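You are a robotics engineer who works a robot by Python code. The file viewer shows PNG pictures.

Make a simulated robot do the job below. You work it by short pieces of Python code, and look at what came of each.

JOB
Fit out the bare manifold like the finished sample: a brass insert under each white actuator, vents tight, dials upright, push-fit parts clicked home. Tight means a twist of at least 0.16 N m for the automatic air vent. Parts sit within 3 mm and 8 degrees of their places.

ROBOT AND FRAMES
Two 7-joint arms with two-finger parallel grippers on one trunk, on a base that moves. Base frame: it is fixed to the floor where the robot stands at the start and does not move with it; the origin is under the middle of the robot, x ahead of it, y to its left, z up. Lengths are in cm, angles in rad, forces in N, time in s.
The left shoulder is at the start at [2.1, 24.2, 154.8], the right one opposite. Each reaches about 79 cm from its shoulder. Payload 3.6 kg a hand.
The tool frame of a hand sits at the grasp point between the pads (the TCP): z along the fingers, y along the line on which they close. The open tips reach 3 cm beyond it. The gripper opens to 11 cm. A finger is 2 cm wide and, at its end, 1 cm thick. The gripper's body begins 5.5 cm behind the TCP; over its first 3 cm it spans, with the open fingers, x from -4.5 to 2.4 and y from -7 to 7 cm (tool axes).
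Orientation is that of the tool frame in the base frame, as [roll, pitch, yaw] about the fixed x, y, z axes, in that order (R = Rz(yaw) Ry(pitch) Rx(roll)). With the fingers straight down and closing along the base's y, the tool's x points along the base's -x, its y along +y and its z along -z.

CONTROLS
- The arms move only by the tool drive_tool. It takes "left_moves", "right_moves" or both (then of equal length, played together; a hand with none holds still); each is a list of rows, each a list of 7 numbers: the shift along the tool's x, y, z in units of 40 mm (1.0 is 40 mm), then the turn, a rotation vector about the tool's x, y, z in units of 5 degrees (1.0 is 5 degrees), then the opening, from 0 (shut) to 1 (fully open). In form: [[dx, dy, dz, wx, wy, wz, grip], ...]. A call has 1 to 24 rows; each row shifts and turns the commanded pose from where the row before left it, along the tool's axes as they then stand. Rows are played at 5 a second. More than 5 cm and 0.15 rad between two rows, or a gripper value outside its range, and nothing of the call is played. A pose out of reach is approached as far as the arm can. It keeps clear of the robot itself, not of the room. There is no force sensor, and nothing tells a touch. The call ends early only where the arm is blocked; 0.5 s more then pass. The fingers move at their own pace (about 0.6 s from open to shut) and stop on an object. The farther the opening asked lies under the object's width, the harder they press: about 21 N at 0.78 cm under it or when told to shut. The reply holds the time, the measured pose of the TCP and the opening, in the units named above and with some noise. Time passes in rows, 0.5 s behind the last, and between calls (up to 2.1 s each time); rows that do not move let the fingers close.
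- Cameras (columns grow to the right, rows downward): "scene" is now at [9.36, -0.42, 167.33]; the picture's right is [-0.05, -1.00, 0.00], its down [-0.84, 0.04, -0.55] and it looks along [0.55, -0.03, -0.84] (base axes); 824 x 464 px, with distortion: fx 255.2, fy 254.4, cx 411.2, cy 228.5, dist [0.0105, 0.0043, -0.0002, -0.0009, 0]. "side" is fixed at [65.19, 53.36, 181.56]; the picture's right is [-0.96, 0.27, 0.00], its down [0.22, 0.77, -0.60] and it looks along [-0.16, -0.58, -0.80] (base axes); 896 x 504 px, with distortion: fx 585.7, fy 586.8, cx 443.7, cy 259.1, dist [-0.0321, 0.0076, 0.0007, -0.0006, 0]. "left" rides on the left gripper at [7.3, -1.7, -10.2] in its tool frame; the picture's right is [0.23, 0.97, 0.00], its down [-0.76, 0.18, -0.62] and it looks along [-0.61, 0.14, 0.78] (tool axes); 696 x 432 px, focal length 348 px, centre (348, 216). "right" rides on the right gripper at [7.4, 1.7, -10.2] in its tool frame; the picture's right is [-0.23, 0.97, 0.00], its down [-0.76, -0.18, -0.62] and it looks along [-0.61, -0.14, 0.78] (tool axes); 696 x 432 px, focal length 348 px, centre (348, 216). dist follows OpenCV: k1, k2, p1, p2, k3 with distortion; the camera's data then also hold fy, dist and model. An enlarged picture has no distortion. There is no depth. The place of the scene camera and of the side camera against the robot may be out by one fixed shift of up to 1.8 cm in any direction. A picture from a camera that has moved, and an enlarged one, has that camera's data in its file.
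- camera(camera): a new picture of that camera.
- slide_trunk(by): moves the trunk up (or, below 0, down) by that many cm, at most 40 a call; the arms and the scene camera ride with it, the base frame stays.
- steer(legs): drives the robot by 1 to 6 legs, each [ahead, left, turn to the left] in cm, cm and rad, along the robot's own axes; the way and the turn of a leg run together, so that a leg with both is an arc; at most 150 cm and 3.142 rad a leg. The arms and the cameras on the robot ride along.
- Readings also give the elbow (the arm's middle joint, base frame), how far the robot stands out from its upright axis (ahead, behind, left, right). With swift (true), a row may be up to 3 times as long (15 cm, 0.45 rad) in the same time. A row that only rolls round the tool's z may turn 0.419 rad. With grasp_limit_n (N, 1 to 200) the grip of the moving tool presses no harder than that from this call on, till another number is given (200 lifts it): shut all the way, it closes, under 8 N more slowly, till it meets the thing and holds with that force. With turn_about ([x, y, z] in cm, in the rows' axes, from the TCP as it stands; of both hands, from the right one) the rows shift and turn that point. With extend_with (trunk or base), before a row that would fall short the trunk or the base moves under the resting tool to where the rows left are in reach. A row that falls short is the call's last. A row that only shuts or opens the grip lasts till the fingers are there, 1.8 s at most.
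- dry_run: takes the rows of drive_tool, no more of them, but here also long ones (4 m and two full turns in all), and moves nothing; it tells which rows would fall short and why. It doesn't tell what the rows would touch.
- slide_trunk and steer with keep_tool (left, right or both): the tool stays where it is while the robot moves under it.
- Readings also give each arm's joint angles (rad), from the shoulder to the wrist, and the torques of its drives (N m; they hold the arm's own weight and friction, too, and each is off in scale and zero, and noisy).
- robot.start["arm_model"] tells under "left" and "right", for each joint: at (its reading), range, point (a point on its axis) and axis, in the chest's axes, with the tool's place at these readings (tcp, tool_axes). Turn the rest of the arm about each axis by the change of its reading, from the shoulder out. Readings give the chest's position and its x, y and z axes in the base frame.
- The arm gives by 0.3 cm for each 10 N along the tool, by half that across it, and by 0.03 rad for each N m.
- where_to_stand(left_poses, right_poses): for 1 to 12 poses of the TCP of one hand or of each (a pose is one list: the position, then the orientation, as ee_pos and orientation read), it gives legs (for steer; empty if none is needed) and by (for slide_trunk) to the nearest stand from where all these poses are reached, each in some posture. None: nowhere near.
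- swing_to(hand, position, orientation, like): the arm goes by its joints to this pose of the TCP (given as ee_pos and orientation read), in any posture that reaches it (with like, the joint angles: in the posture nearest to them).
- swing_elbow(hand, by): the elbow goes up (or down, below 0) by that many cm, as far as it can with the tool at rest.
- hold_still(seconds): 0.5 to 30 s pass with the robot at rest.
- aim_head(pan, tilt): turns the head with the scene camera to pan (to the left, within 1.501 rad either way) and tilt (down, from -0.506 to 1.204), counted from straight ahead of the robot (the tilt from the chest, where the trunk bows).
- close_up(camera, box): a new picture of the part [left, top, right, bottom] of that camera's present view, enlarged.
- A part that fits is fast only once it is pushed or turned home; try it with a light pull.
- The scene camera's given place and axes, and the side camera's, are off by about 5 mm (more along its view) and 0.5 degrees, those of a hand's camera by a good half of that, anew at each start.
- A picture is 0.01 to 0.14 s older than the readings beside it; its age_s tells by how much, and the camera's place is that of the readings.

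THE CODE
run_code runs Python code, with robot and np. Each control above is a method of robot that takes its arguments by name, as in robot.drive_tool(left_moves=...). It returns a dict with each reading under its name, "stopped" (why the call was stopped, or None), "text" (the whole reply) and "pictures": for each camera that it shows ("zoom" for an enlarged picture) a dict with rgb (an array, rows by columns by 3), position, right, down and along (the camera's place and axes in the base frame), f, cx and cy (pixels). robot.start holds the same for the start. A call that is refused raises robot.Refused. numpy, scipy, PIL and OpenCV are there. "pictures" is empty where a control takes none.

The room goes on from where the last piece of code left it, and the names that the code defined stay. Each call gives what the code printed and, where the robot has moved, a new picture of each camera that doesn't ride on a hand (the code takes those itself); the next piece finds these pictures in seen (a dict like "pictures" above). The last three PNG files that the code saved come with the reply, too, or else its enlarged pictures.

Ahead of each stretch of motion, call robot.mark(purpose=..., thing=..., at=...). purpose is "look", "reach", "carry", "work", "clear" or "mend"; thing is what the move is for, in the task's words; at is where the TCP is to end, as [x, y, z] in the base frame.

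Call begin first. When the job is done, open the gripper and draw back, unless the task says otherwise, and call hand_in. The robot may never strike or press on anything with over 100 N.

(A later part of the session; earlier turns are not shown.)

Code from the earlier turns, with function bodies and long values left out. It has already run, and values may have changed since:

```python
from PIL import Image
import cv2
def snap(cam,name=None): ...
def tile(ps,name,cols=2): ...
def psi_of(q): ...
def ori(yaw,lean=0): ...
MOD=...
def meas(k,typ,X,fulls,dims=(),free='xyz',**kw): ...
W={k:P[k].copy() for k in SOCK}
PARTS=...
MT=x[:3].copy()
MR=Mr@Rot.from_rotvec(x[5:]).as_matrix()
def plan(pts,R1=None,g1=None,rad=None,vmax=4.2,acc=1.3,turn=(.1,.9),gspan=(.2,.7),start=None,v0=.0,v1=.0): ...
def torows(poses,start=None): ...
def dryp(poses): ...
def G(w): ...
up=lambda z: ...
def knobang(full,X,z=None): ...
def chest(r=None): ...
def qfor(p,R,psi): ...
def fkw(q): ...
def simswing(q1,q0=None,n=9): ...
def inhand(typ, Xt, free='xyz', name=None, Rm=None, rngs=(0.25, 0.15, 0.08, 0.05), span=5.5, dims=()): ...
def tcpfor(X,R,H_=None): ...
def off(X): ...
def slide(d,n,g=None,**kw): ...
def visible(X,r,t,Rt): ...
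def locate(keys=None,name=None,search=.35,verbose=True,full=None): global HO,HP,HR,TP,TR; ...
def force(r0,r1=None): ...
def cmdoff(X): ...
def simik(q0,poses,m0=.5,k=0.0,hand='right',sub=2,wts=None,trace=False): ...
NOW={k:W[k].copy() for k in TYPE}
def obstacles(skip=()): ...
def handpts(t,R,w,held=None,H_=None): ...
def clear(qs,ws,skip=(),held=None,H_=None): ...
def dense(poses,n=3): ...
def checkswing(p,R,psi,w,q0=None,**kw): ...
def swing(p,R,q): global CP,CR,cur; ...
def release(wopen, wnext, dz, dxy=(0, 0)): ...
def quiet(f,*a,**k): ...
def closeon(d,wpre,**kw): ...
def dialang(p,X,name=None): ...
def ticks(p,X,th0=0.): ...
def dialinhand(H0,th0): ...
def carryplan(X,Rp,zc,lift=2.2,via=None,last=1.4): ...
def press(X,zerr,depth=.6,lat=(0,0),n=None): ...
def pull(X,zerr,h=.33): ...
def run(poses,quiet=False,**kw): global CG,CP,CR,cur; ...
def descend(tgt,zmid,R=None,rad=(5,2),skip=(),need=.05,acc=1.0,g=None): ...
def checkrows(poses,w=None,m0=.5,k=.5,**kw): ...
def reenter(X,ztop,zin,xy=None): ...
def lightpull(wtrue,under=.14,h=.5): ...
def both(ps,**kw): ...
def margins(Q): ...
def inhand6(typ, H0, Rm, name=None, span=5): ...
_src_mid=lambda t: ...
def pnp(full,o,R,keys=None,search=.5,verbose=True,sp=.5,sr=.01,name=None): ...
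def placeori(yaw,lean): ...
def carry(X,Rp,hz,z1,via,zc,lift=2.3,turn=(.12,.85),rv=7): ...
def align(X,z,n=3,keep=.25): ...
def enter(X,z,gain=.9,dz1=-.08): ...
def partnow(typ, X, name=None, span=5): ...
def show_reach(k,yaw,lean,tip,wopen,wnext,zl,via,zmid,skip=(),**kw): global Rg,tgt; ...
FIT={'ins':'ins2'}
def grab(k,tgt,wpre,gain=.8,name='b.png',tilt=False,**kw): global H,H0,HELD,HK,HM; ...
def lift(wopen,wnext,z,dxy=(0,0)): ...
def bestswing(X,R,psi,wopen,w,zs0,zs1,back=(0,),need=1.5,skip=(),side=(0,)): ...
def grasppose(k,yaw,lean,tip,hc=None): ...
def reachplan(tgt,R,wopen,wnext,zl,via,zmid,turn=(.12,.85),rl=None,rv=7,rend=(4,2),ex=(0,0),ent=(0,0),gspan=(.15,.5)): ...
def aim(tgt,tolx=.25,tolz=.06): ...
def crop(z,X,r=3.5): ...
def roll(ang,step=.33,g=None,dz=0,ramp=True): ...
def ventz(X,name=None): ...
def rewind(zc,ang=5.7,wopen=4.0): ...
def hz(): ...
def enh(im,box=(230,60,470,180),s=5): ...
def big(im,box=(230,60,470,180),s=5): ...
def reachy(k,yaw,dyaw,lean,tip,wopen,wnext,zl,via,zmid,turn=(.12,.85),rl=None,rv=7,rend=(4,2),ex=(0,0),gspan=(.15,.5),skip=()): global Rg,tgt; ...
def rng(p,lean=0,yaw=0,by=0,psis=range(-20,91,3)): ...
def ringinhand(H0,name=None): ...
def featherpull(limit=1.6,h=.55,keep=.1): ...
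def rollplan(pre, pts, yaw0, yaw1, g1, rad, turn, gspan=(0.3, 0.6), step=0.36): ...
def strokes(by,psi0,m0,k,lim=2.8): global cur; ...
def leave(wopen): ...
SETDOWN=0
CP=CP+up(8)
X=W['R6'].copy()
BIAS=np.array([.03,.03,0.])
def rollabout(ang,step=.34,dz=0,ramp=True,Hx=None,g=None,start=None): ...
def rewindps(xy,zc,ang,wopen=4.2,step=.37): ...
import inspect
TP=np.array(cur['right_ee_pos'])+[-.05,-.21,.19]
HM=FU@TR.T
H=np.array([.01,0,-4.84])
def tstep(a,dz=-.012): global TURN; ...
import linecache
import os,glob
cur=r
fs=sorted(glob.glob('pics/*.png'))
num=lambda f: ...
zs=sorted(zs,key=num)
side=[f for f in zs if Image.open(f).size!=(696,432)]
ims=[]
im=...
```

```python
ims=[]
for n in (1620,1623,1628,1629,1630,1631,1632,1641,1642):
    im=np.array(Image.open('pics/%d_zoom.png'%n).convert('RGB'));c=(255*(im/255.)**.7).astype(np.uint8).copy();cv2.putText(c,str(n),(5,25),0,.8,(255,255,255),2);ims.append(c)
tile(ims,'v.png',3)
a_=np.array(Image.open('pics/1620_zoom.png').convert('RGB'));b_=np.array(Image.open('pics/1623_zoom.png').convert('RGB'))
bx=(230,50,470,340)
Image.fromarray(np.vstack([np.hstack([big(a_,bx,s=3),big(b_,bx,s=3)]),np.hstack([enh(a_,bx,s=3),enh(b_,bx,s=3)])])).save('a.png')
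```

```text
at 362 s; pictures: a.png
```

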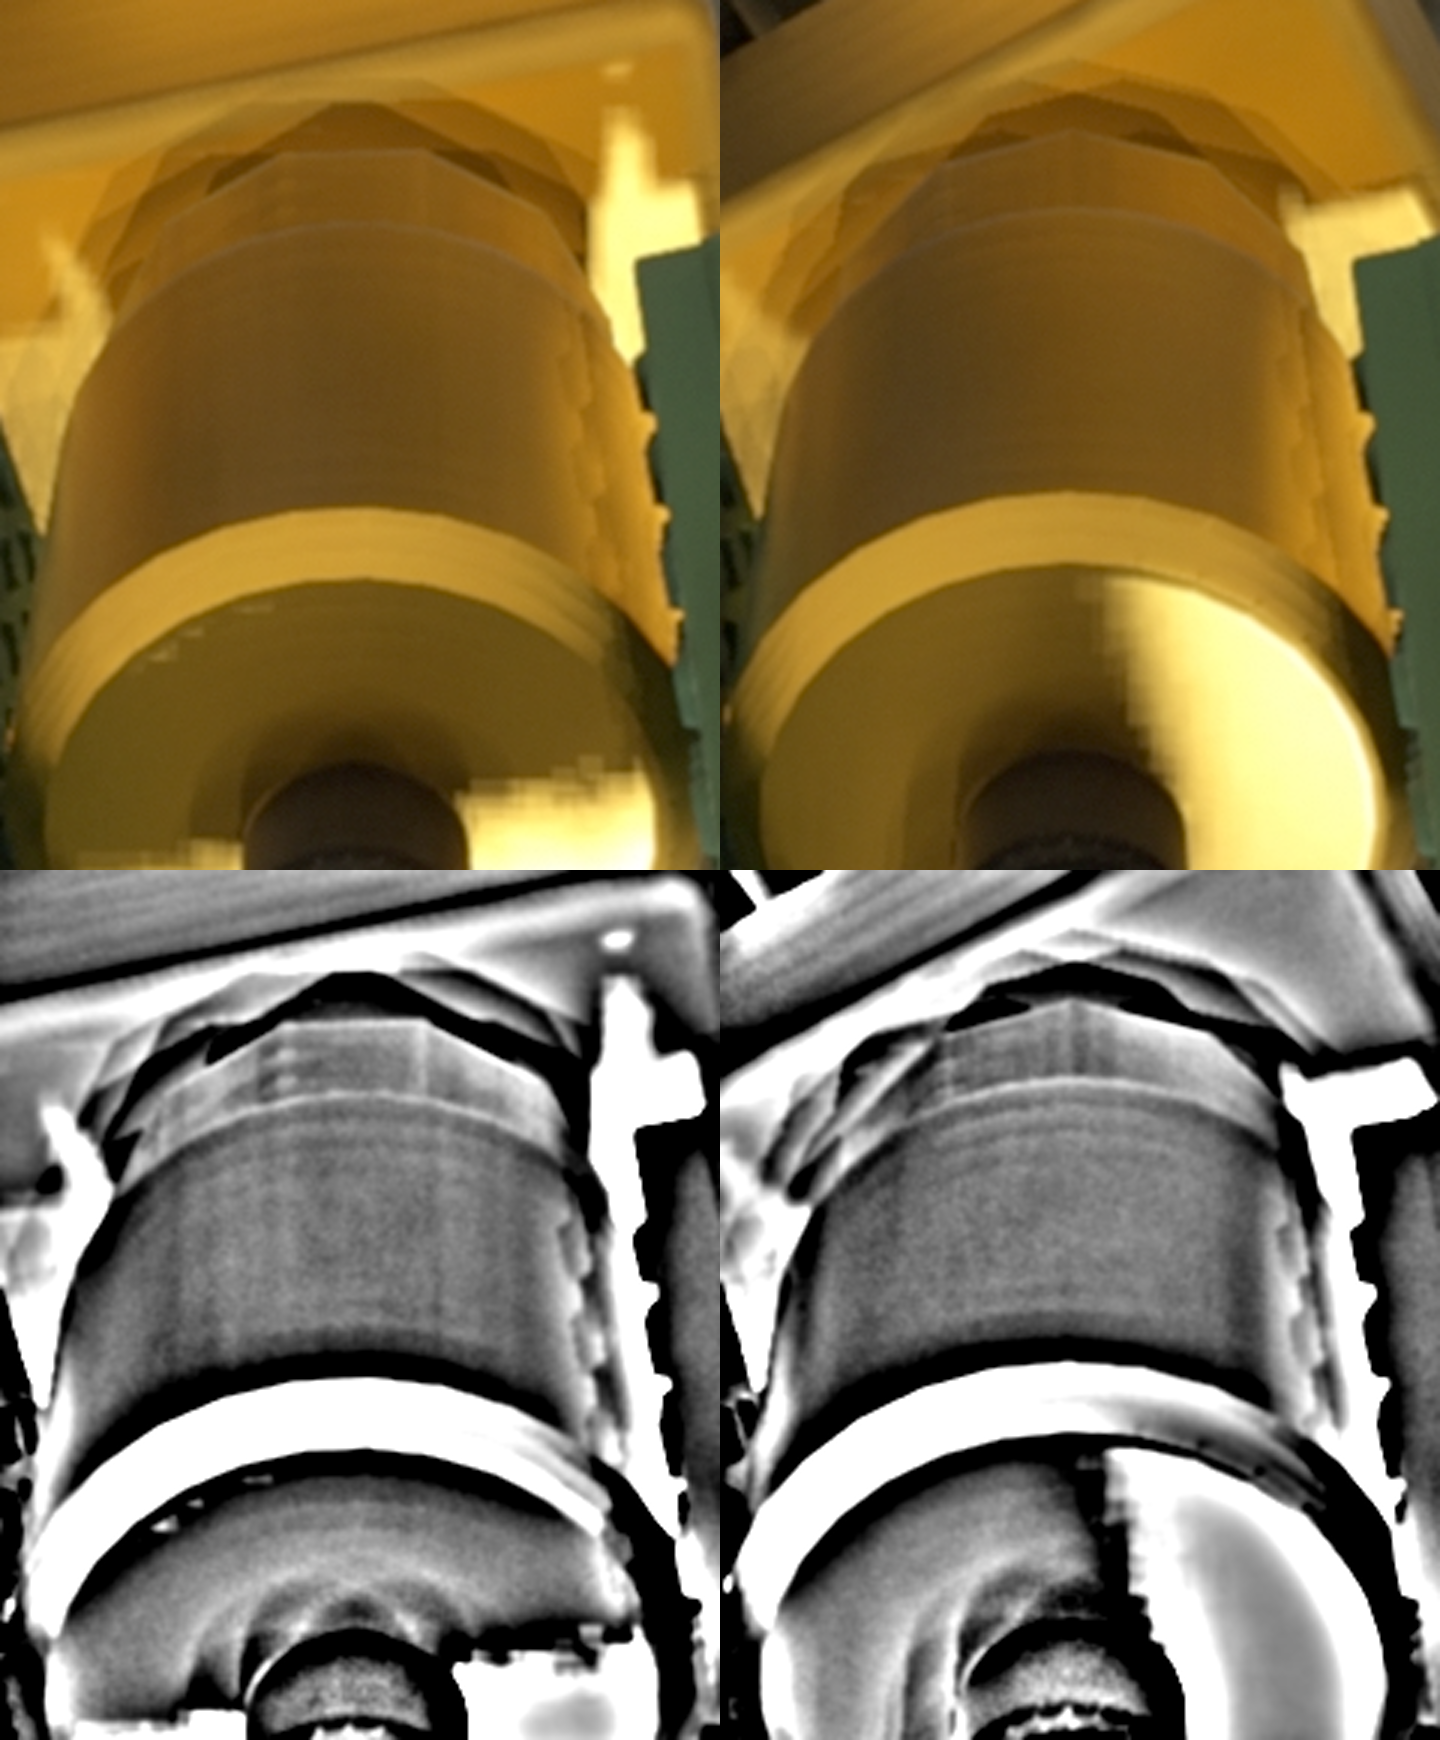

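```python
NOW['ventB']=X.copy();PARTS['vR6']=(X+up(.03),'vent');HELD=None
locate(verbose=False)
print(NOW['actC'],SETDOWN,BIAS,list(PARTS.keys()))
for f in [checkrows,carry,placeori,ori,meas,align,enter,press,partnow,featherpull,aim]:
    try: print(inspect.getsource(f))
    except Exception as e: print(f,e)
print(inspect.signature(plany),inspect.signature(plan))
```

```text
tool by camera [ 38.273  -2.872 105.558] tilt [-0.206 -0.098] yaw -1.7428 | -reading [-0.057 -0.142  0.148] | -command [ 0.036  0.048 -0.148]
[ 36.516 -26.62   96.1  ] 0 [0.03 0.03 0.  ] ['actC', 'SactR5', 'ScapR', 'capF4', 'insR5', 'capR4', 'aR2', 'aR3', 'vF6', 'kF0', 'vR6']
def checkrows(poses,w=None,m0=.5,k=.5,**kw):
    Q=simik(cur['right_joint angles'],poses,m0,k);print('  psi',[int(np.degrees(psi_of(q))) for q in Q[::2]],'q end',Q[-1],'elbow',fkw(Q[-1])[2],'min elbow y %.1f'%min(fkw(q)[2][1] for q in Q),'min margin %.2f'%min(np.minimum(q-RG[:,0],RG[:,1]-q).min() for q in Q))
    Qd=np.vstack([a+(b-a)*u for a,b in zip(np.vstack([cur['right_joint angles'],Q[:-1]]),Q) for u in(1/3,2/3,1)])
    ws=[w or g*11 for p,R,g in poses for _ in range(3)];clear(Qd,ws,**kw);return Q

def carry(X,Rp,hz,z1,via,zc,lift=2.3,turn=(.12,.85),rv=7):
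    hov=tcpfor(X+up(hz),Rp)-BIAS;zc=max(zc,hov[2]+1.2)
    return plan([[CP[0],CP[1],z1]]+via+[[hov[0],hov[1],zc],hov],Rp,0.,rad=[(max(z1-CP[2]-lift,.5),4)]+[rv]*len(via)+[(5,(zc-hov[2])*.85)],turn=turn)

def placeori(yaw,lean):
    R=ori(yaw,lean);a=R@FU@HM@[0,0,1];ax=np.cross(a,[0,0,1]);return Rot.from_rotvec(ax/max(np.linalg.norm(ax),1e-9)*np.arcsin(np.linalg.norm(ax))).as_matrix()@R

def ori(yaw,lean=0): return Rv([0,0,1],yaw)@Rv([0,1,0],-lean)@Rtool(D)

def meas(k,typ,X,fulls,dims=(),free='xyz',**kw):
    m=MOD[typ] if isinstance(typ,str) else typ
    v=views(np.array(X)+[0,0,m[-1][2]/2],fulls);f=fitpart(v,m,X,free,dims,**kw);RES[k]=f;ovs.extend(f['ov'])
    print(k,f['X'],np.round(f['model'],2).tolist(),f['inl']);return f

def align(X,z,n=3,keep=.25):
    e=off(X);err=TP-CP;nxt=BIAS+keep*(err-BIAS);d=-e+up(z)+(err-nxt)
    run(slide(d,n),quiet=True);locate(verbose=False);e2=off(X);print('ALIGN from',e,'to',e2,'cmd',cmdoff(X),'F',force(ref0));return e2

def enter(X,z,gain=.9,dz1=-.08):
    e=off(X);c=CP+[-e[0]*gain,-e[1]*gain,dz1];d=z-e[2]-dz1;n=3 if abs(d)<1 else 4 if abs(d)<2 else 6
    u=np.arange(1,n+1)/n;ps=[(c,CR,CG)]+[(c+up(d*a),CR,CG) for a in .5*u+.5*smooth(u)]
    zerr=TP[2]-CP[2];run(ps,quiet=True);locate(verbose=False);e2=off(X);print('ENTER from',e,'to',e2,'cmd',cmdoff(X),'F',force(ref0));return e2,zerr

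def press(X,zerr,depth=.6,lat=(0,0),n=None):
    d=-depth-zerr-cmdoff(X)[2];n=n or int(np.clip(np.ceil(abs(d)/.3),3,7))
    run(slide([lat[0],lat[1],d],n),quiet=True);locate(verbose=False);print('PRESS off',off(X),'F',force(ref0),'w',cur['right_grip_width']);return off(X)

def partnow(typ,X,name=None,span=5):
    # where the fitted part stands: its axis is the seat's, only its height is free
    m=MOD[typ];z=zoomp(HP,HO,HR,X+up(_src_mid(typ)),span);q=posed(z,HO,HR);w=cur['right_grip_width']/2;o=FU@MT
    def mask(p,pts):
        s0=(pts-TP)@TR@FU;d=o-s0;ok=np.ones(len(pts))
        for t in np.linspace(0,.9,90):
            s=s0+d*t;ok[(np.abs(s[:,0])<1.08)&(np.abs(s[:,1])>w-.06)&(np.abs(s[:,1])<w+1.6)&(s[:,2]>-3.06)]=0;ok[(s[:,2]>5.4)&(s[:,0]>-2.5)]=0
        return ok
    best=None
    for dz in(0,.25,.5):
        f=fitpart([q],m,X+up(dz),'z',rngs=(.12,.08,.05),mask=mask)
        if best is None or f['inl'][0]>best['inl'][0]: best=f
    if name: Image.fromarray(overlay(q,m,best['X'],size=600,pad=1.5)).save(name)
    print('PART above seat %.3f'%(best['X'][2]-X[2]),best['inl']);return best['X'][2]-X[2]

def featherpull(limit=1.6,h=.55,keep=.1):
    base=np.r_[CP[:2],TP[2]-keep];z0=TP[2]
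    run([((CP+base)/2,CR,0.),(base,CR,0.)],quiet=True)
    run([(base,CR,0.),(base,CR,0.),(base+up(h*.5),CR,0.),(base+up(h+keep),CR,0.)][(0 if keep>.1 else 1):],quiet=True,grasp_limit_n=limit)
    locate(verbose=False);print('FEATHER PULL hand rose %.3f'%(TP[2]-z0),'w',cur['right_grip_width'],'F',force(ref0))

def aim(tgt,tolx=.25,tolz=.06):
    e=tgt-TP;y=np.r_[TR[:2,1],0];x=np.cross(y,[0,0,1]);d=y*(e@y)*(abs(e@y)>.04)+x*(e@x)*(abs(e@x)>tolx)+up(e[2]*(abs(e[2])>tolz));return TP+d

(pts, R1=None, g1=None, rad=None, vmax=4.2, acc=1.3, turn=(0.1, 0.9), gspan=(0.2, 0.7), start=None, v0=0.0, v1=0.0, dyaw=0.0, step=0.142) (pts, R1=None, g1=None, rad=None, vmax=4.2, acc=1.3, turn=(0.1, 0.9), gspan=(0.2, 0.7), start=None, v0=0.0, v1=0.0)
at 362 s; pictures: 2141_zoom.png, 2142_zoom.png, 2143_zoom.png
```

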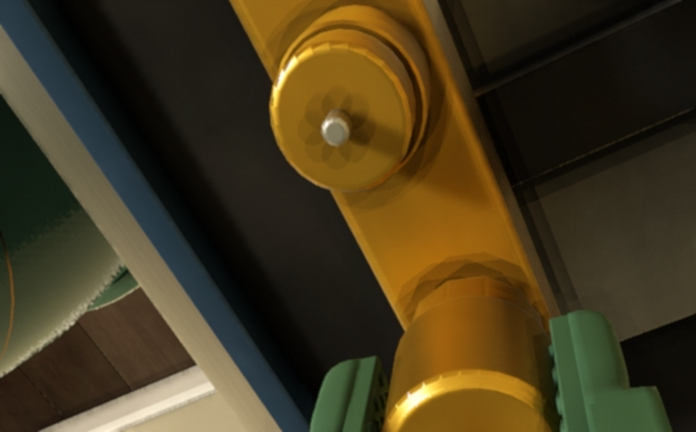

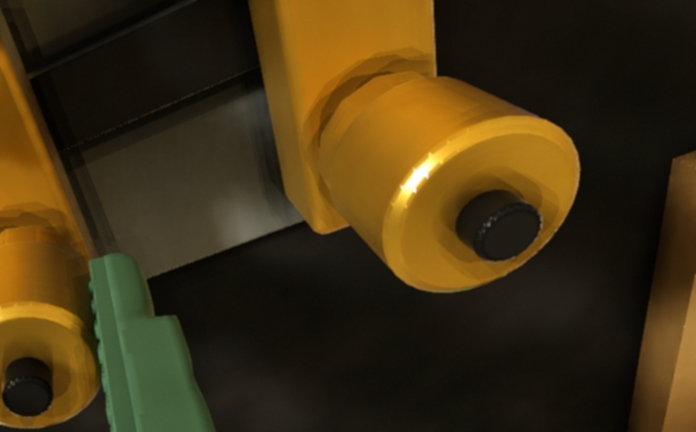

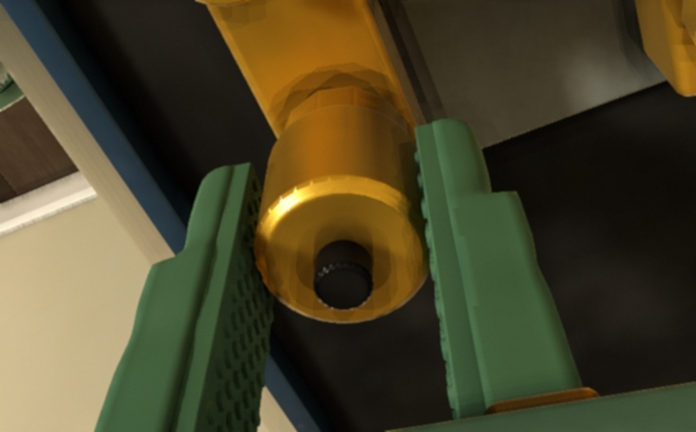

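```python
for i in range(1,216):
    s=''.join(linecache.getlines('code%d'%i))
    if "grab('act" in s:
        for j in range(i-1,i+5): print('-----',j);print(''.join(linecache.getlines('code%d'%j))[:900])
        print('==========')
print(MOD['act'],FIT.get('act'),PARTS['aR3'],PARTS['insR5'],W['R5'])
sd=snap('side');sc=snap('scene');ovs=[];meas('actC_','act',NOW['actC'],[sd,sc],free='xy',rngs=(.3,.15,.08));tile(ovs,'c.png',2)
for yaw in(.1,.3,.5):
    print('yaw',yaw)
    ps=reachy('actC',yaw,yaw+1.743,0,2.0,4.2,4.9,110.0,[[37.2,-16,109.5]],107.0,rend=(4,3.5),rv=5,rl=(1.8,3),turn=(.03,.85),gspan=(.3,.6),skip=['ventB'])
```

```text
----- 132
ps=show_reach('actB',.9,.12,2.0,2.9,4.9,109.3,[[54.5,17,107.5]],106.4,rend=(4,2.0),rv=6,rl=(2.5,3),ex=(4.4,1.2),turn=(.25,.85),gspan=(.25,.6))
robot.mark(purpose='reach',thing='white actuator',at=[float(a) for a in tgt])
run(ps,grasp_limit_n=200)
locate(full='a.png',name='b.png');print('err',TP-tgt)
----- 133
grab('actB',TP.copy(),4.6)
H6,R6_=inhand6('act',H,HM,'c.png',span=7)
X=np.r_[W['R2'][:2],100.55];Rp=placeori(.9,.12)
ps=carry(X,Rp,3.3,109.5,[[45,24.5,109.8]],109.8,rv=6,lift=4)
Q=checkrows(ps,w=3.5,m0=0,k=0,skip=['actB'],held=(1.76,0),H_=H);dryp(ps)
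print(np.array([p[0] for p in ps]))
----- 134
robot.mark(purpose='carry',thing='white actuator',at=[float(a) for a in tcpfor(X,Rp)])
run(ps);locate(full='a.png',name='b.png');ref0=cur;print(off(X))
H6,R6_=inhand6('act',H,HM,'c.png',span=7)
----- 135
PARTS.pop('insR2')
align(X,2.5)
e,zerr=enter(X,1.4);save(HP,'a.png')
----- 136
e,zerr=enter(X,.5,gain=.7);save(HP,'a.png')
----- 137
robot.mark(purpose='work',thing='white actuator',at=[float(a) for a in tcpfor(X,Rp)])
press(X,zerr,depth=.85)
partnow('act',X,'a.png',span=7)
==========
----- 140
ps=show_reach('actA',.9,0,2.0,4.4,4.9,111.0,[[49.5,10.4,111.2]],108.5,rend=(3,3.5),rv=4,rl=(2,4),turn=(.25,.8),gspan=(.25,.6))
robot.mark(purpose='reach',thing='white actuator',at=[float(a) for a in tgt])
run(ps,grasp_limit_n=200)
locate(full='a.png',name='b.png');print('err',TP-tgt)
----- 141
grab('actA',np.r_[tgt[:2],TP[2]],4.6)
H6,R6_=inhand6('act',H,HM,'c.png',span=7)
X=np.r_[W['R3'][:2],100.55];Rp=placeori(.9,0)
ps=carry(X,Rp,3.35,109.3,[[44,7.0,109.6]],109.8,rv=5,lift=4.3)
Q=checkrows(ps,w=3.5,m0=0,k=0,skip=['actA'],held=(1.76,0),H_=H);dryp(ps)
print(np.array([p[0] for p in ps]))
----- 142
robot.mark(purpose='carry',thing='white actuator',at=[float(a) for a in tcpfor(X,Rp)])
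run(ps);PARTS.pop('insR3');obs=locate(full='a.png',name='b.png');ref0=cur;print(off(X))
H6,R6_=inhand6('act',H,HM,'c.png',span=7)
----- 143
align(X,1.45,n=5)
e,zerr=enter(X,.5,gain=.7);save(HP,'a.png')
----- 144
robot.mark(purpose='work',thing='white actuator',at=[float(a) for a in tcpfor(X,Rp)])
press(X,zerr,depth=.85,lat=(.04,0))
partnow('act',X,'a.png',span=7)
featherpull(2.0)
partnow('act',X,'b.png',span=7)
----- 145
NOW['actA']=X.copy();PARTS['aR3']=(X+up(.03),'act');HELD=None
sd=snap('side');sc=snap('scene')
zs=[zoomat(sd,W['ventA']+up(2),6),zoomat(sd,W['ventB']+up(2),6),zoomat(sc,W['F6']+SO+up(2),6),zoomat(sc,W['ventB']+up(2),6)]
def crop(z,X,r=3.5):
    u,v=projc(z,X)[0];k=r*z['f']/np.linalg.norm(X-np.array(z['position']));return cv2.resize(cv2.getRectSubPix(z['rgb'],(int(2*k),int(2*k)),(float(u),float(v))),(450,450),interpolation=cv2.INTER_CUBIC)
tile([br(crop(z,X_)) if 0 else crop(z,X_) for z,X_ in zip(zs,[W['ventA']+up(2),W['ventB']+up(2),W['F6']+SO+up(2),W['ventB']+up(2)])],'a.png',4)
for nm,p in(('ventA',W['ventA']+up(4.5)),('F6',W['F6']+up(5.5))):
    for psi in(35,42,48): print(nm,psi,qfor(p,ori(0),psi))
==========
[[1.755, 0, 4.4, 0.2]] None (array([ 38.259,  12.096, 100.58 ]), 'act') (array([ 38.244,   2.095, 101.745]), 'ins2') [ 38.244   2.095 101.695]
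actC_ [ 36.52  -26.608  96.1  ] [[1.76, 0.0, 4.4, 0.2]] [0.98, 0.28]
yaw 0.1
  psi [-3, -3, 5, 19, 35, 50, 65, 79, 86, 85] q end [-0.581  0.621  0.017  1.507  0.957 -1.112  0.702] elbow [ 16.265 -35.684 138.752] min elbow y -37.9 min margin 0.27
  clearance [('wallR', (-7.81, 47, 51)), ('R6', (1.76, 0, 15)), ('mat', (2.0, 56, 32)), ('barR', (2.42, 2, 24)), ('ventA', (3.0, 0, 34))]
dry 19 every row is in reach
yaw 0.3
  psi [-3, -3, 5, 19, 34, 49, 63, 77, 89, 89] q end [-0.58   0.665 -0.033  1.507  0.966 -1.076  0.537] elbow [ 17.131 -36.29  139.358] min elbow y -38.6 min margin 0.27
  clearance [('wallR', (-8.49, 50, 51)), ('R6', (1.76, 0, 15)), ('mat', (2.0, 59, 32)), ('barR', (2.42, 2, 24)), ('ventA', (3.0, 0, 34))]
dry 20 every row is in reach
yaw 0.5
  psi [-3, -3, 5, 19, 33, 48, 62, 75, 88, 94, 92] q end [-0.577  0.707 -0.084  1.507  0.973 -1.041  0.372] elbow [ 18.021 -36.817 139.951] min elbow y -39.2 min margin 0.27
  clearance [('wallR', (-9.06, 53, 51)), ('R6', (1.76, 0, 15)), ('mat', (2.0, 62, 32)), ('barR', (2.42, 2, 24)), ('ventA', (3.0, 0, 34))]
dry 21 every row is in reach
at 362 s; pictures: scene, side, c.png
```

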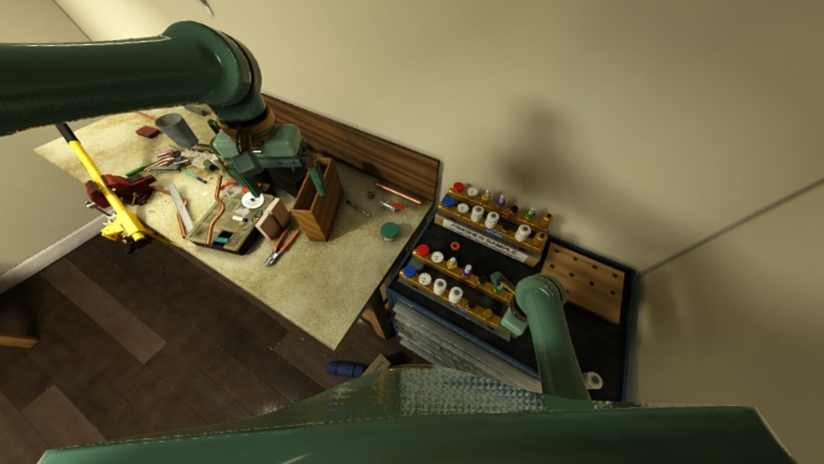

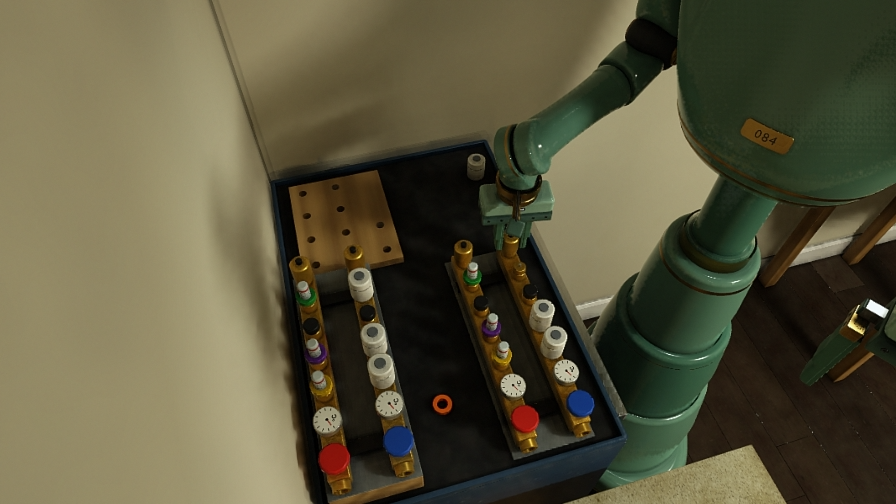

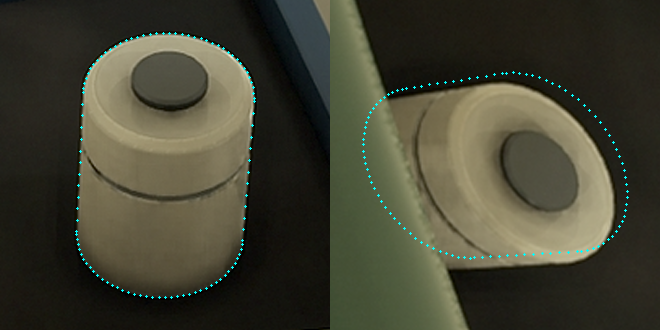

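```python
X5=np.r_[W['R5'][:2],100.55]
for yaw in(-1.75,-1.57,-1.3,-1.0):
    tgt,Rg=grasppose('actC',yaw,0,2.0)
    for psi in(0,10,20,30):
        s=qfor(tgt,Rg,psi);s2=qfor(X5+up(5),Rg,psi);print(yaw,psi,s[0],s[2],'|',s2[0],s2[2])
```

```text
-1.75 0 [-0.088 -0.177  1.106  1.507  0.46  -1.559  1.659] [ 13.439 -12.477 130.374] | [-0.125  0.009 -0.072  1.601  0.552 -1.778  2.939] [ 15.413 -14.777 130.219]
-1.75 10 [-0.188 -0.118  0.96   1.507  0.547 -1.552  1.784] [ 11.98  -15.321 130.514] | [-0.109  0.128 -0.199  1.601  0.652 -1.769  3.064] [ 17.612 -17.352 130.395]
-1.75 20 [-0.277 -0.046  0.821  1.507  0.627 -1.531  1.903] [ 10.978 -18.332 130.928] | [-0.076  0.245 -0.332  1.601  0.742 -1.742 -3.102] [ 20.125 -19.567 130.917]
-1.75 30 [-0.356  0.038  0.689  1.507  0.699 -1.496  2.016] [ 10.463 -21.417 131.603] | [-0.027  0.356 -0.473  1.601  0.822 -1.698 -2.995] [ 22.878 -21.353 131.769]
-1.57 0 [-0.088 -0.177  1.106  1.507  0.46  -1.559  1.479] [ 13.439 -12.477 130.374] | [-0.125  0.009 -0.072  1.601  0.552 -1.778  2.759] [ 15.413 -14.777 130.219]
-1.57 10 [-0.188 -0.118  0.96   1.507  0.547 -1.552  1.604] [ 11.98  -15.321 130.514] | [-0.109  0.128 -0.199  1.601  0.652 -1.769  2.884] [ 17.612 -17.352 130.395]
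-1.57 20 [-0.277 -0.046  0.821  1.507  0.627 -1.531  1.723] [ 10.978 -18.332 130.928] | [-0.076  0.245 -0.332  1.601  0.742 -1.742  3.001] [ 20.125 -19.567 130.917]
-1.57 30 [-0.356  0.038  0.689  1.507  0.699 -1.496  1.836] [ 10.463 -21.417 131.603] | [-0.027  0.356 -0.473  1.601  0.822 -1.698  3.109] [ 22.878 -21.353 131.769]
-1.3 0 [-0.088 -0.177  1.106  1.507  0.46  -1.559  1.209] [ 13.439 -12.477 130.374] | [-0.125  0.009 -0.072  1.601  0.552 -1.778  2.489] [ 15.413 -14.777 130.219]
-1.3 10 [-0.188 -0.118  0.96   1.507  0.547 -1.552  1.334] [ 11.98  -15.321 130.514] | [-0.109  0.128 -0.199  1.601  0.652 -1.769  2.614] [ 17.612 -17.352 130.395]
-1.3 20 [-0.277 -0.046  0.821  1.507  0.627 -1.531  1.453] [ 10.978 -18.332 130.928] | [-0.076  0.245 -0.332  1.601  0.742 -1.742  2.731] [ 20.125 -19.567 130.917]
-1.3 30 [-0.356  0.038  0.689  1.507  0.699 -1.496  1.566] [ 10.463 -21.417 131.603] | [-0.027  0.356 -0.473  1.601  0.822 -1.698  2.839] [ 22.878 -21.353 131.769]
-1.0 0 [-0.088 -0.177  1.106  1.507  0.46  -1.559  0.909] [ 13.439 -12.477 130.374] | [-0.125  0.009 -0.072  1.601  0.552 -1.778  2.189] [ 15.413 -14.777 130.219]
-1.0 10 [-0.188 -0.118  0.96   1.507  0.547 -1.552  1.034] [ 11.98  -15.321 130.514] | [-0.109  0.128 -0.199  1.601  0.652 -1.769  2.314] [ 17.612 -17.352 130.395]
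-1.0 20 [-0.277 -0.046  0.821  1.507  0.627 -1.531  1.153] [ 10.978 -18.332 130.928] | [-0.076  0.245 -0.332  1.601  0.742 -1.742  2.431] [ 20.125 -19.567 130.917]
-1.0 30 [-0.356  0.038  0.689  1.507  0.699 -1.496  1.266] [ 10.463 -21.417 131.603] | [-0.027  0.356 -0.473  1.601  0.822 -1.698  2.539] [ 22.878 -21.353 131.769]
at 362 s; pictures: none, as the robot has not moved
```

```python
def inview(P,t,Rt):
    s=MR.T@(Rt.T@(np.array(P)-t)-MT)
    return s
print(MT,MR)
HELD='act';Hs=H.copy();H=np.array([0,0,-5.0]);w0=cur['right_grip_width'];cur['right_grip_width']=3.5
for yaw in(-1.5,-1.2,-1.0,-.85,.9):
    Rt=ori(yaw)
    for hz in(3.35,1.4):
        t=X5+up(5+hz);out=[]
        for k,(P,m) in PARTS.items():
            c=P+up(MOD[m][0][2]*.7);s=inview(c,t,Rt);u,v=348+348*s[0]/s[2],216+348*s[1]/s[2]
            if s[2]>0 and 15<u<681 and 15<v<417: out.append((k,round(visible(c,MOD[m][0][0],t,Rt),1),int(u),int(v)))
        print(yaw,hz,out)
HELD=None;H=Hs;cur['right_grip_width']=w0
for yaw in(-1.2,-1.0):
  tgt,Rg=grasppose('actC',yaw,0,2.0)
  for psi in(25,35):
    lp=lift(4.2,4.9,109.6,(0,-1.5));ql=simik(cur['right_joint angles'],lp,0,0)[-1]
    print('yaw',yaw,'psi',psi);q,c=checkswing(np.r_[tgt[:2],105.5],Rg,psi,4.9,ql,skip=[])
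    pd=plan([tgt],None,G(4.9),rad=[1],start=(np.r_[tgt[:2],105.5],Rg,G(4.9)));Q=simik(q,pd,0,0);print('  down',len(pd),np.degrees(psi_of(Q[-1])),fkw(Q[-1])[2]);clear(Q,[4.9]*len(Q),skip=['actC'])
    hov=X5+up(5+3.35)
    pc=plan([np.r_[tgt[:2],106],[37.6,-10,112.2],[hov[0],hov[1],112.4],hov],Rg,0.,rad=[(3,4),5,(2.5,2.5)],start=(tgt,Rg,0.));Qc=simik(Q[-1],pc,0,0);print('  carry psi',[int(np.degrees(psi_of(a))) for a in Qc],Qc[-1])
```

```text
[  7.412   1.818 -10.22 ] [[-0.23  -0.762 -0.605]
 [ 0.973 -0.181 -0.141]
 [-0.002 -0.621  0.783]]
-1.5 3.35 [('actC', np.float64(0.0), 373, 361), ('insR5', np.float64(0.0), 346, 130), ('capR4', np.float64(1.0), 326, 21), ('vF6', np.float64(1.0), 511, 200), ('vR6', np.float64(0.5), 360, 219)]
-1.5 1.4 [('actC', np.float64(0.0), 374, 379), ('insR5', np.float64(0.0), 345, 148), ('capR4', np.float64(1.0), 324, 31), ('vF6', np.float64(0.8), 525, 223), ('vR6', np.float64(0.8), 361, 242)]
-1.2 3.35 [('actC', np.float64(0.0), 294, 360), ('capF4', np.float64(1.0), 549, 51), ('insR5', np.float64(0.0), 346, 130), ('capR4', np.float64(1.0), 362, 21), ('vF6', np.float64(0.6), 474, 235), ('vR6', np.float64(0.4), 334, 220)]
-1.2 1.4 [('actC', np.float64(0.0), 292, 377), ('capF4', np.float64(1.0), 572, 63), ('insR5', np.float64(0.0), 345, 148), ('capR4', np.float64(1.0), 363, 30), ('vF6', np.float64(0.3), 484, 258), ('vR6', np.float64(0.6), 333, 243)]
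-1.0 3.35 [('actC', np.float64(0.0), 241, 351), ('capF4', np.float64(1.0), 547, 93), ('insR5', np.float64(0.0), 346, 130), ('capR4', np.float64(1.0), 384, 27), ('vF6', np.float64(0.2), 447, 251), ('vR6', np.float64(0.2), 317, 216)]
-1.0 1.4 [('actC', np.float64(0.0), 236, 369), ('capF4', np.float64(1.0), 568, 109), ('insR5', np.float64(0.0), 345, 148), ('capR4', np.float64(1.0), 389, 37), ('vF6', np.float64(0.0), 455, 275), ('vR6', np.float64(0.4), 314, 239)]
-0.85 3.35 [('actC', np.float64(0.0), 200, 341), ('capF4', np.float64(1.0), 541, 122), ('insR5', np.float64(0.0), 346, 130), ('capR4', np.float64(1.0), 400, 35), ('vF6', np.float64(0.1), 426, 261), ('vR6', np.float64(0.1), 304, 212)]
-0.85 1.4 [('actC', np.float64(0.0), 193, 359), ('capF4', np.float64(1.0), 559, 140), ('insR5', np.float64(0.0), 345, 148), ('capR4', np.float64(1.0), 406, 46), ('vF6', np.float64(0.0), 432, 285), ('vR6', np.float64(0.2), 301, 235)]
0.9 3.35 [('capF4', np.float64(0.8), 327, 264), ('insR5', np.float64(0.0), 346, 130), ('capR4', np.float64(0.0), 415, 182), ('aR2', np.float64(0.0), 527, 272), ('aR3', np.float64(0.5), 478, 236), ('vF6', np.float64(1.0), 179, 199), ('kF0', np.float64(0.0), 505, 357), ('vR6', np.float64(1.0), 254, 74)]
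0.9 1.4 [('capF4', np.float64(0.0), 326, 286), ('insR5', np.float64(0.0), 345, 148), ('capR4', np.float64(0.0), 421, 203), ('aR2', np.float64(0.0), 540, 296), ('aR3', np.float64(0.3), 488, 260), ('vF6', np.float64(1.0), 164, 222), ('kF0', np.float64(0.0), 513, 378), ('vR6', np.float64(1.0), 243, 90)]
yaw -1.2 psi 25
  swing q [-0.361 -0.025  0.768  1.7    0.754 -1.707  1.509] margin 0.38 elbow [  9.216 -20.081 131.576] lowest 105.5 highest 109.6 max tilt 2
  clearance [('ventB', (1.09, 1, 7)), ('actC', (1.78, 38, 0)), ('ventA', (3.54, 0, 32)), ('wallR', (4.68, 40, 49)), ('R6', (4.77, 3, 7))]
  down 4 26.993291764043338 [ 10.56  -20.486 131.373]
  clearance [('mat', (2.0, 3, 8)), ('wallR', (4.68, 3, 49)), ('ventB', (13.0, 3, 48)), ('tray', (15.5, 3, 27)), ('barR', (15.55, 3, 48))]
  carry psi [26, 25, 22, 14, 5, -4, -13, -21, -28, -30, -31, -29, -29] [-0.1   -0.361  0.287  1.731  0.271 -1.85   2.026]
yaw -1.2 psi 35
  swing q [-0.443  0.071  0.649  1.7    0.821 -1.658  1.621] margin 0.47 elbow [  8.88  -23.515 132.546] lowest 105.4 highest 109.6 max tilt 2
  clearance [('ventB', (1.11, 1, 7)), ('actC', (1.7, 36, 0)), ('ventA', (3.54, 0, 32)), ('wallR', (4.68, 40, 49)), ('R6', (4.76, 3, 7))]
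  down 4 36.266756755121534 [ 10.391 -23.346 132.15 ]
  clearance [('mat', (2.0, 3, 8)), ('wallR', (4.68, 3, 49)), ('ventB', (13.0, 3, 48)), ('tray', (15.5, 3, 27)), ('barR', (15.55, 3, 48))]
  carry psi [36, 35, 32, 24, 15, 5, -4, -12, -19, -22, -23, -21, -21] [-0.125 -0.261  0.184  1.731  0.375 -1.891  2.153]
yaw -1.0 psi 25
  swing q [-0.361 -0.025  0.768  1.7    0.754 -1.707  1.309] margin 0.38 elbow [  9.216 -20.081 131.576] lowest 105.5 highest 109.6 max tilt 2
  clearance [('ventB', (1.1, 1, 7)), ('actC', (1.77, 38, 0)), ('ventA', (3.54, 0, 32)), ('wallR', (4.68, 40, 49)), ('R6', (4.79, 3, 7))]
  down 4 26.994029620455514 [ 10.56  -20.486 131.373]
  clearance [('mat', (2.0, 3, 8)), ('wallR', (4.68, 3, 49)), ('ventB', (13.69, 3, 48)), ('tray', (15.68, 3, 27)), ('barR', (16.03, 3, 48))]
  carry psi [26, 25, 22, 14, 5, -4, -13, -21, -28, -30, -31, -29, -29] [-0.1   -0.361  0.287  1.731  0.271 -1.85   1.826]
yaw -1.0 psi 35
  swing q [-0.443  0.071  0.649  1.7    0.821 -1.658  1.421] margin 0.47 elbow [  8.88  -23.515 132.546] lowest 105.4 highest 109.6 max tilt 2
  clearance [('ventB', (1.12, 1, 7)), ('actC', (1.68, 35, 0)), ('ventA', (3.54, 0, 32)), ('wallR', (4.68, 40, 49)), ('R6', (4.78, 3, 7))]
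  down 4 36.26743250951856 [ 10.391 -23.346 132.15 ]
  clearance [('mat', (2.0, 3, 8)), ('wallR', (4.68, 3, 49)), ('ventB', (13.69, 3, 48)), ('tray', (15.68, 3, 27)), ('barR', (16.03, 3, 48))]
  carry psi [36, 35, 32, 24, 15, 5, -4, -12, -19, -22, -23, -21, -21] [-0.125 -0.261  0.184  1.731  0.375 -1.891  1.953]
at 362 s; pictures: none, as the robot has not moved
```

```python
yaw=-1.35;tgt,Rg=grasppose('actC',yaw,0,2.0)
lp=lift(4.2,4.9,110.1,(0,-1.5));Ql=checkrows(lp,m0=0,k=0,skip=['ventB']);dryp(lp)
p=np.r_[tgt[:2]-BIAS[:2],105.6]
q,c=checkswing(p,Rg,33,4.9,Ql[-1],skip=[])
assert c>1.3
robot.mark(purpose='clear',thing='automatic air vent',at=[float(a) for a in lp[-1][0]])
run(lp,grasp_limit_n=200)
robot.mark(purpose='reach',thing='white actuator',at=[float(a) for a in tgt])
swing(p,Rg,q)
obs=locate(full='a.png',name='b.png');print('err',TP-tgt)
```

```text
psi [-3, -5, -5] q end [-0.234 -0.105  0.2    1.869  0.597 -1.979  2.744] elbow [ 11.056 -14.274 130.633] min elbow y -14.7 min margin 0.26
  clearance [('R6', (1.76, 0, 15)), ('barR', (2.42, 2, 24)), ('ventA', (3.0, 0, 34)), ('i1', (3.06, 0, 7)), ('R5', (3.08, 0, 7))]
dry 5 every row is in reach
  swing q [-0.429  0.05   0.675  1.704  0.81  -1.673  1.75 ] margin 0.45 elbow [  8.853 -22.827 132.341] lowest 105.6 highest 110.1 max tilt 2
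  clearance [('ventB', (1.46, 2, 7)), ('actC', (1.88, 37, 0)), ('ventA', (3.71, 0, 32)), ('wallR', (4.65, 40, 49)), ('R6', (5.15, 3, 7))]
t 364.3 pos [38.26, -4.08, 109.94] ori [3.141, 0.0, 1.39] w 4.93 elbow [11.88, -15.14, 130.12] psi -2 
  q [-0.241, -0.058, 0.159, 1.869, 0.637, -1.988, 2.803] tau [4.57, -0.13, 0.76, 6.48, 0.29, 0.01, 0.0] chest [1.72, 5.45, 161.33] stopped None
t 365.9 pos [36.5, -26.46, 105.37] ori [3.14, 0.0, 1.787] w 4.93 elbow [8.74, -22.1, 132.03] psi 32 
  q [-0.422, 0.038, 0.691, 1.709, 0.808, -1.681, 1.738] tau [0.22, 4.48, 2.58, 5.83, 0.13, 0.06, 0.06] chest [1.72, 5.45, 161.31] stopped None
pnp ['actC'] rms 0.08 sd [0.037 0.053 0.094]
tool by camera [ 36.425 -26.62  105.707] tilt [0.17 0.04] yaw -1.3528 | -reading [-0.075 -0.16   0.337] | -command [-0.06   0.03   0.107]
err [-0.09   0.     4.607]
at 366 s; pictures: scene, side, b.png, a.png
```

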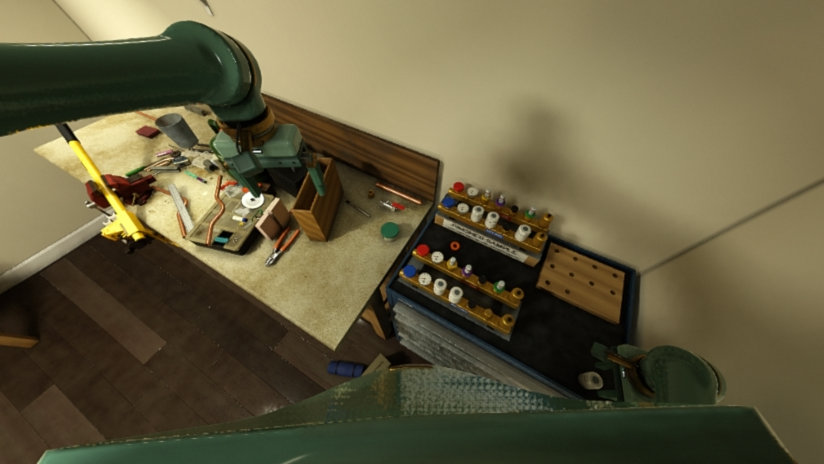

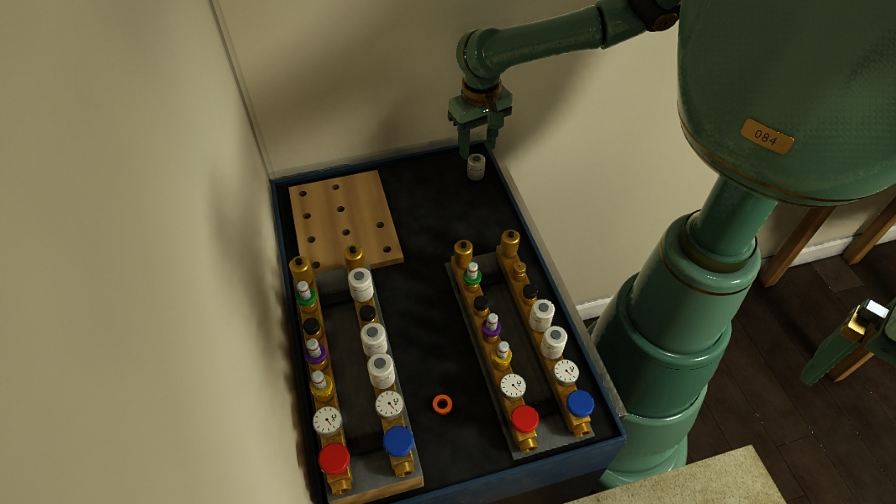

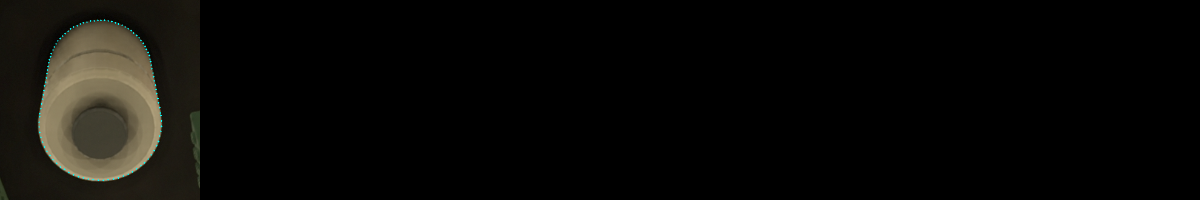

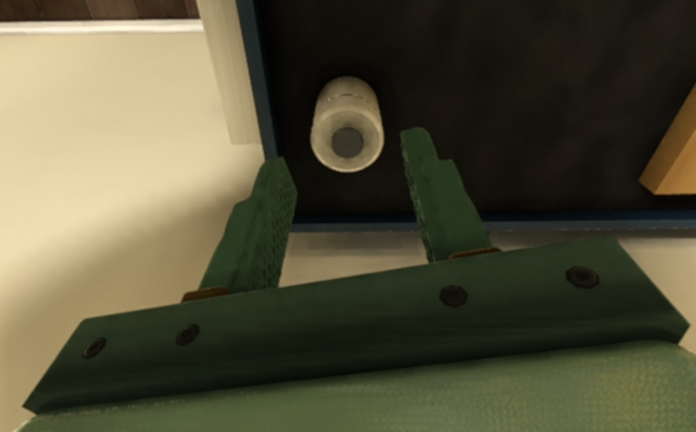

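```python
c=CP+(tgt-TP)+[0,0,.05]
pd=plan([c],None,G(4.9),rad=[1]);checkrows(pd,m0=0,k=0,skip=['actC'])
run(pd);locate(full='a.png');print('err',TP-tgt)
assert np.abs(TP-tgt).max()<.35
grab('actC',aim(tgt,tolz=.15),4.6)
H6,R6_=inhand6('act',H,HM,'c.png',span=7)
```

```text
psi [32, 33] q end [-0.378  0.07   0.647  1.502  0.722 -1.479  1.651] elbow [ 10.488 -22.449 131.862] min elbow y -22.5 min margin 0.44
  clearance [('mat', (1.94, 11, 25)), ('wallR', (4.59, 0, 49)), ('ventB', (12.75, 11, 48)), ('ventA', (15.39, 11, 48)), ('tray', (15.39, 11, 27))]
t 367.2 pos [36.36, -26.58, 100.75] ori [3.14, 0.001, 1.787] w 4.93 elbow [10.35, -22.5, 131.42] psi 34 
  q [-0.382, 0.066, 0.651, 1.504, 0.723, -1.475, 1.646] tau [0.54, 5.29, 2.57, 4.96, 0.12, 0.15, -0.05] chest [1.72, 5.45, 161.31] stopped None
pnp ['actC'] rms 0.02 sd [0.032 0.057 0.088]
tool by camera [ 36.435 -26.762 100.939] tilt [ 0.122 -0.086] yaw -1.3520 | -reading [ 0.075 -0.182  0.189] | -command [-0.141 -0.111 -0.104]
err [-0.081 -0.141 -0.161]
NO FEATURES
tool by camera [ 36.66  -26.67  101.163] tilt [ 0.128 -0.096] yaw -1.3527 | -reading [-0.01  -0.21   0.303] | -command [-0.002 -0.02  -0.009]
w 3.41 moved [0.225 0.092 0.224] asked [0.086 0.    0.129] expected [-0.091 -0.139 -5.062] F [-0.863  0.554  3.041]
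in hand (upright tool frame) [-0.065 -0.023 -5.062] [0.51] 
in hand [-0.137  0.005 -4.863] tilt deg [0.259 0.282] sd [0.009 0.007 0.035 0.478 0.237] inl 0.99
at 368 s; pictures: scene, side, a.png, b.png, c.png
```

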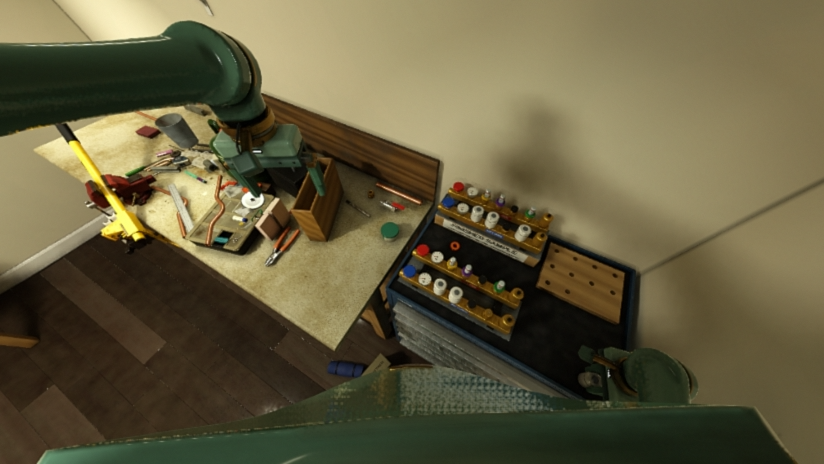

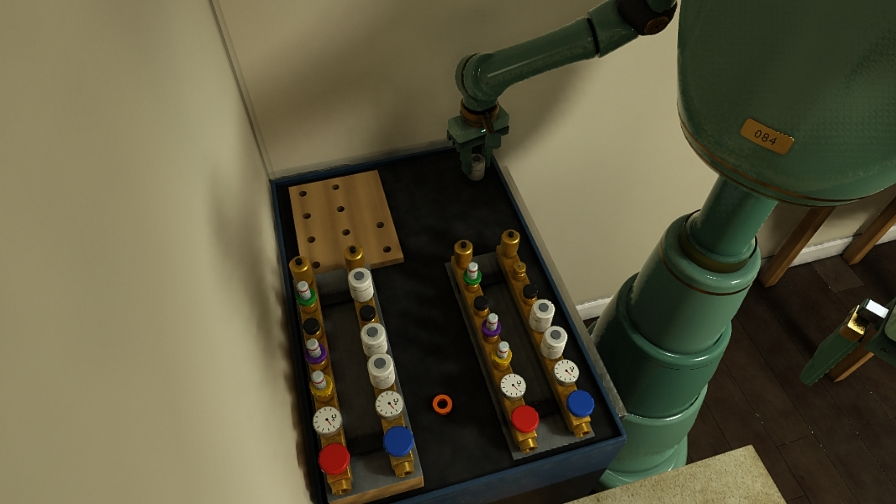

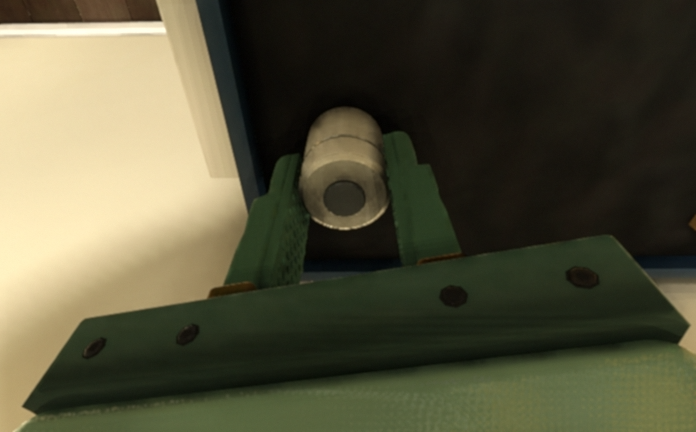

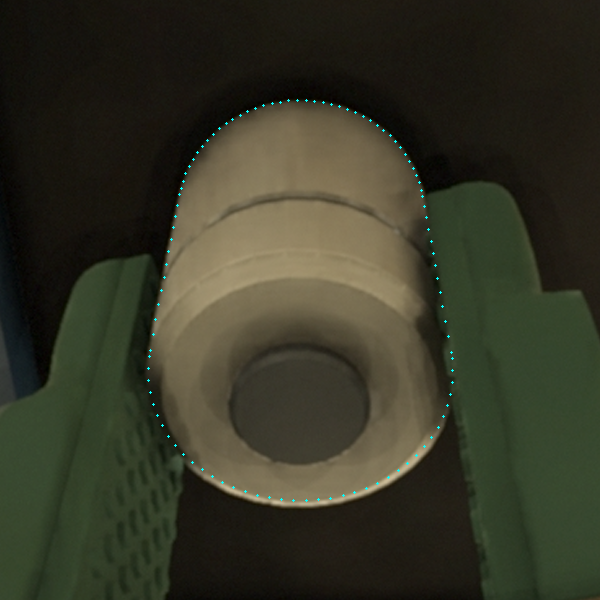

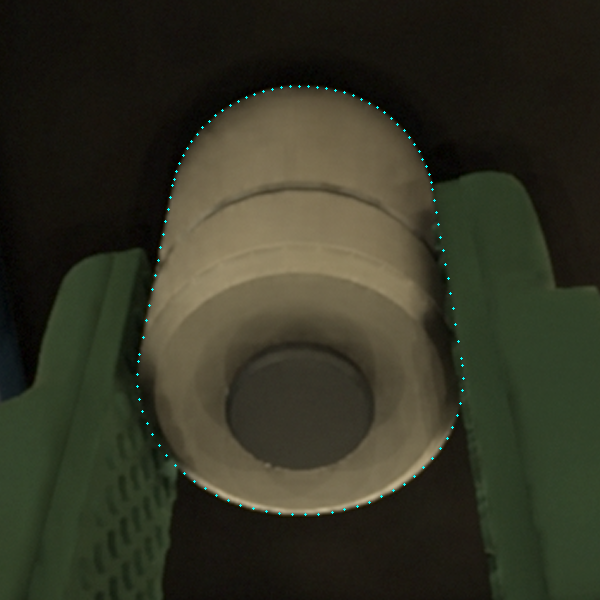

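```python
H=np.array([-.125,0.,-4.89]);BIAS=np.array([0.,0.,0.])
X=X5.copy();Rp=placeori(-1.3,0)
ps=carry(X,Rp,3.45,107.5,[[37.7,-8.5,112.4]],112.4,rv=5,lift=2.0)
Q=checkrows(ps,w=3.5,m0=0,k=0,skip=['actC'],held=(1.76,0),H_=H);dryp(ps)
Q2=checkrows(ps,w=3.5,m0=.4,k=.5,skip=['actC'],held=(1.76,0),H_=H)
print(np.array([p[0] for p in ps]))
```

```text
psi [32, 29, 16, -2, -18, -24, -22] q end [-0.122 -0.282  0.206  1.733  0.351 -1.881  2.224] elbow [ 11.19   -7.781 131.268] min elbow y -22.4 min margin 0.09
  clearance [('mat', (0.37, 0, 51)), ('i1', (0.93, 38, 57)), ('ventB', (1.0, 31, 57)), ('cap1', (2.31, 38, 53)), ('R5', (2.37, 38, 57))]
dry 13 every row is in reach
  psi [32, 29, 18, 6, -2, -4, -1] q end [-0.143 -0.004 -0.058  1.733  0.615 -1.938  2.549] elbow [ 14.757 -14.777 130.232] min elbow y -22.4 min margin 0.33
  clearance [('mat', (0.37, 0, 51)), ('i1', (0.93, 38, 57)), ('ventB', (1.02, 31, 57)), ('cap1', (2.31, 38, 53)), ('R5', (2.37, 38, 57))]
[[ 36.662 -26.65  101.807]
 [ 36.662 -26.638 103.617]
 [ 36.703 -25.917 106.318]
 [ 36.824 -23.815 108.177]
 [ 37.027 -20.257 109.226]
 [ 37.248 -16.407 110.265]
 [ 37.468 -12.555 111.296]
 [ 37.688  -8.641 112.05 ]
 [ 37.907  -4.669 112.382]
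 [ 38.107  -0.961 112.238]
 [ 38.233   1.367 111.143]
 [ 38.266   1.979 109.526]
 [ 38.266   1.983 108.89 ]]
at 368 s; pictures: scene, side
```

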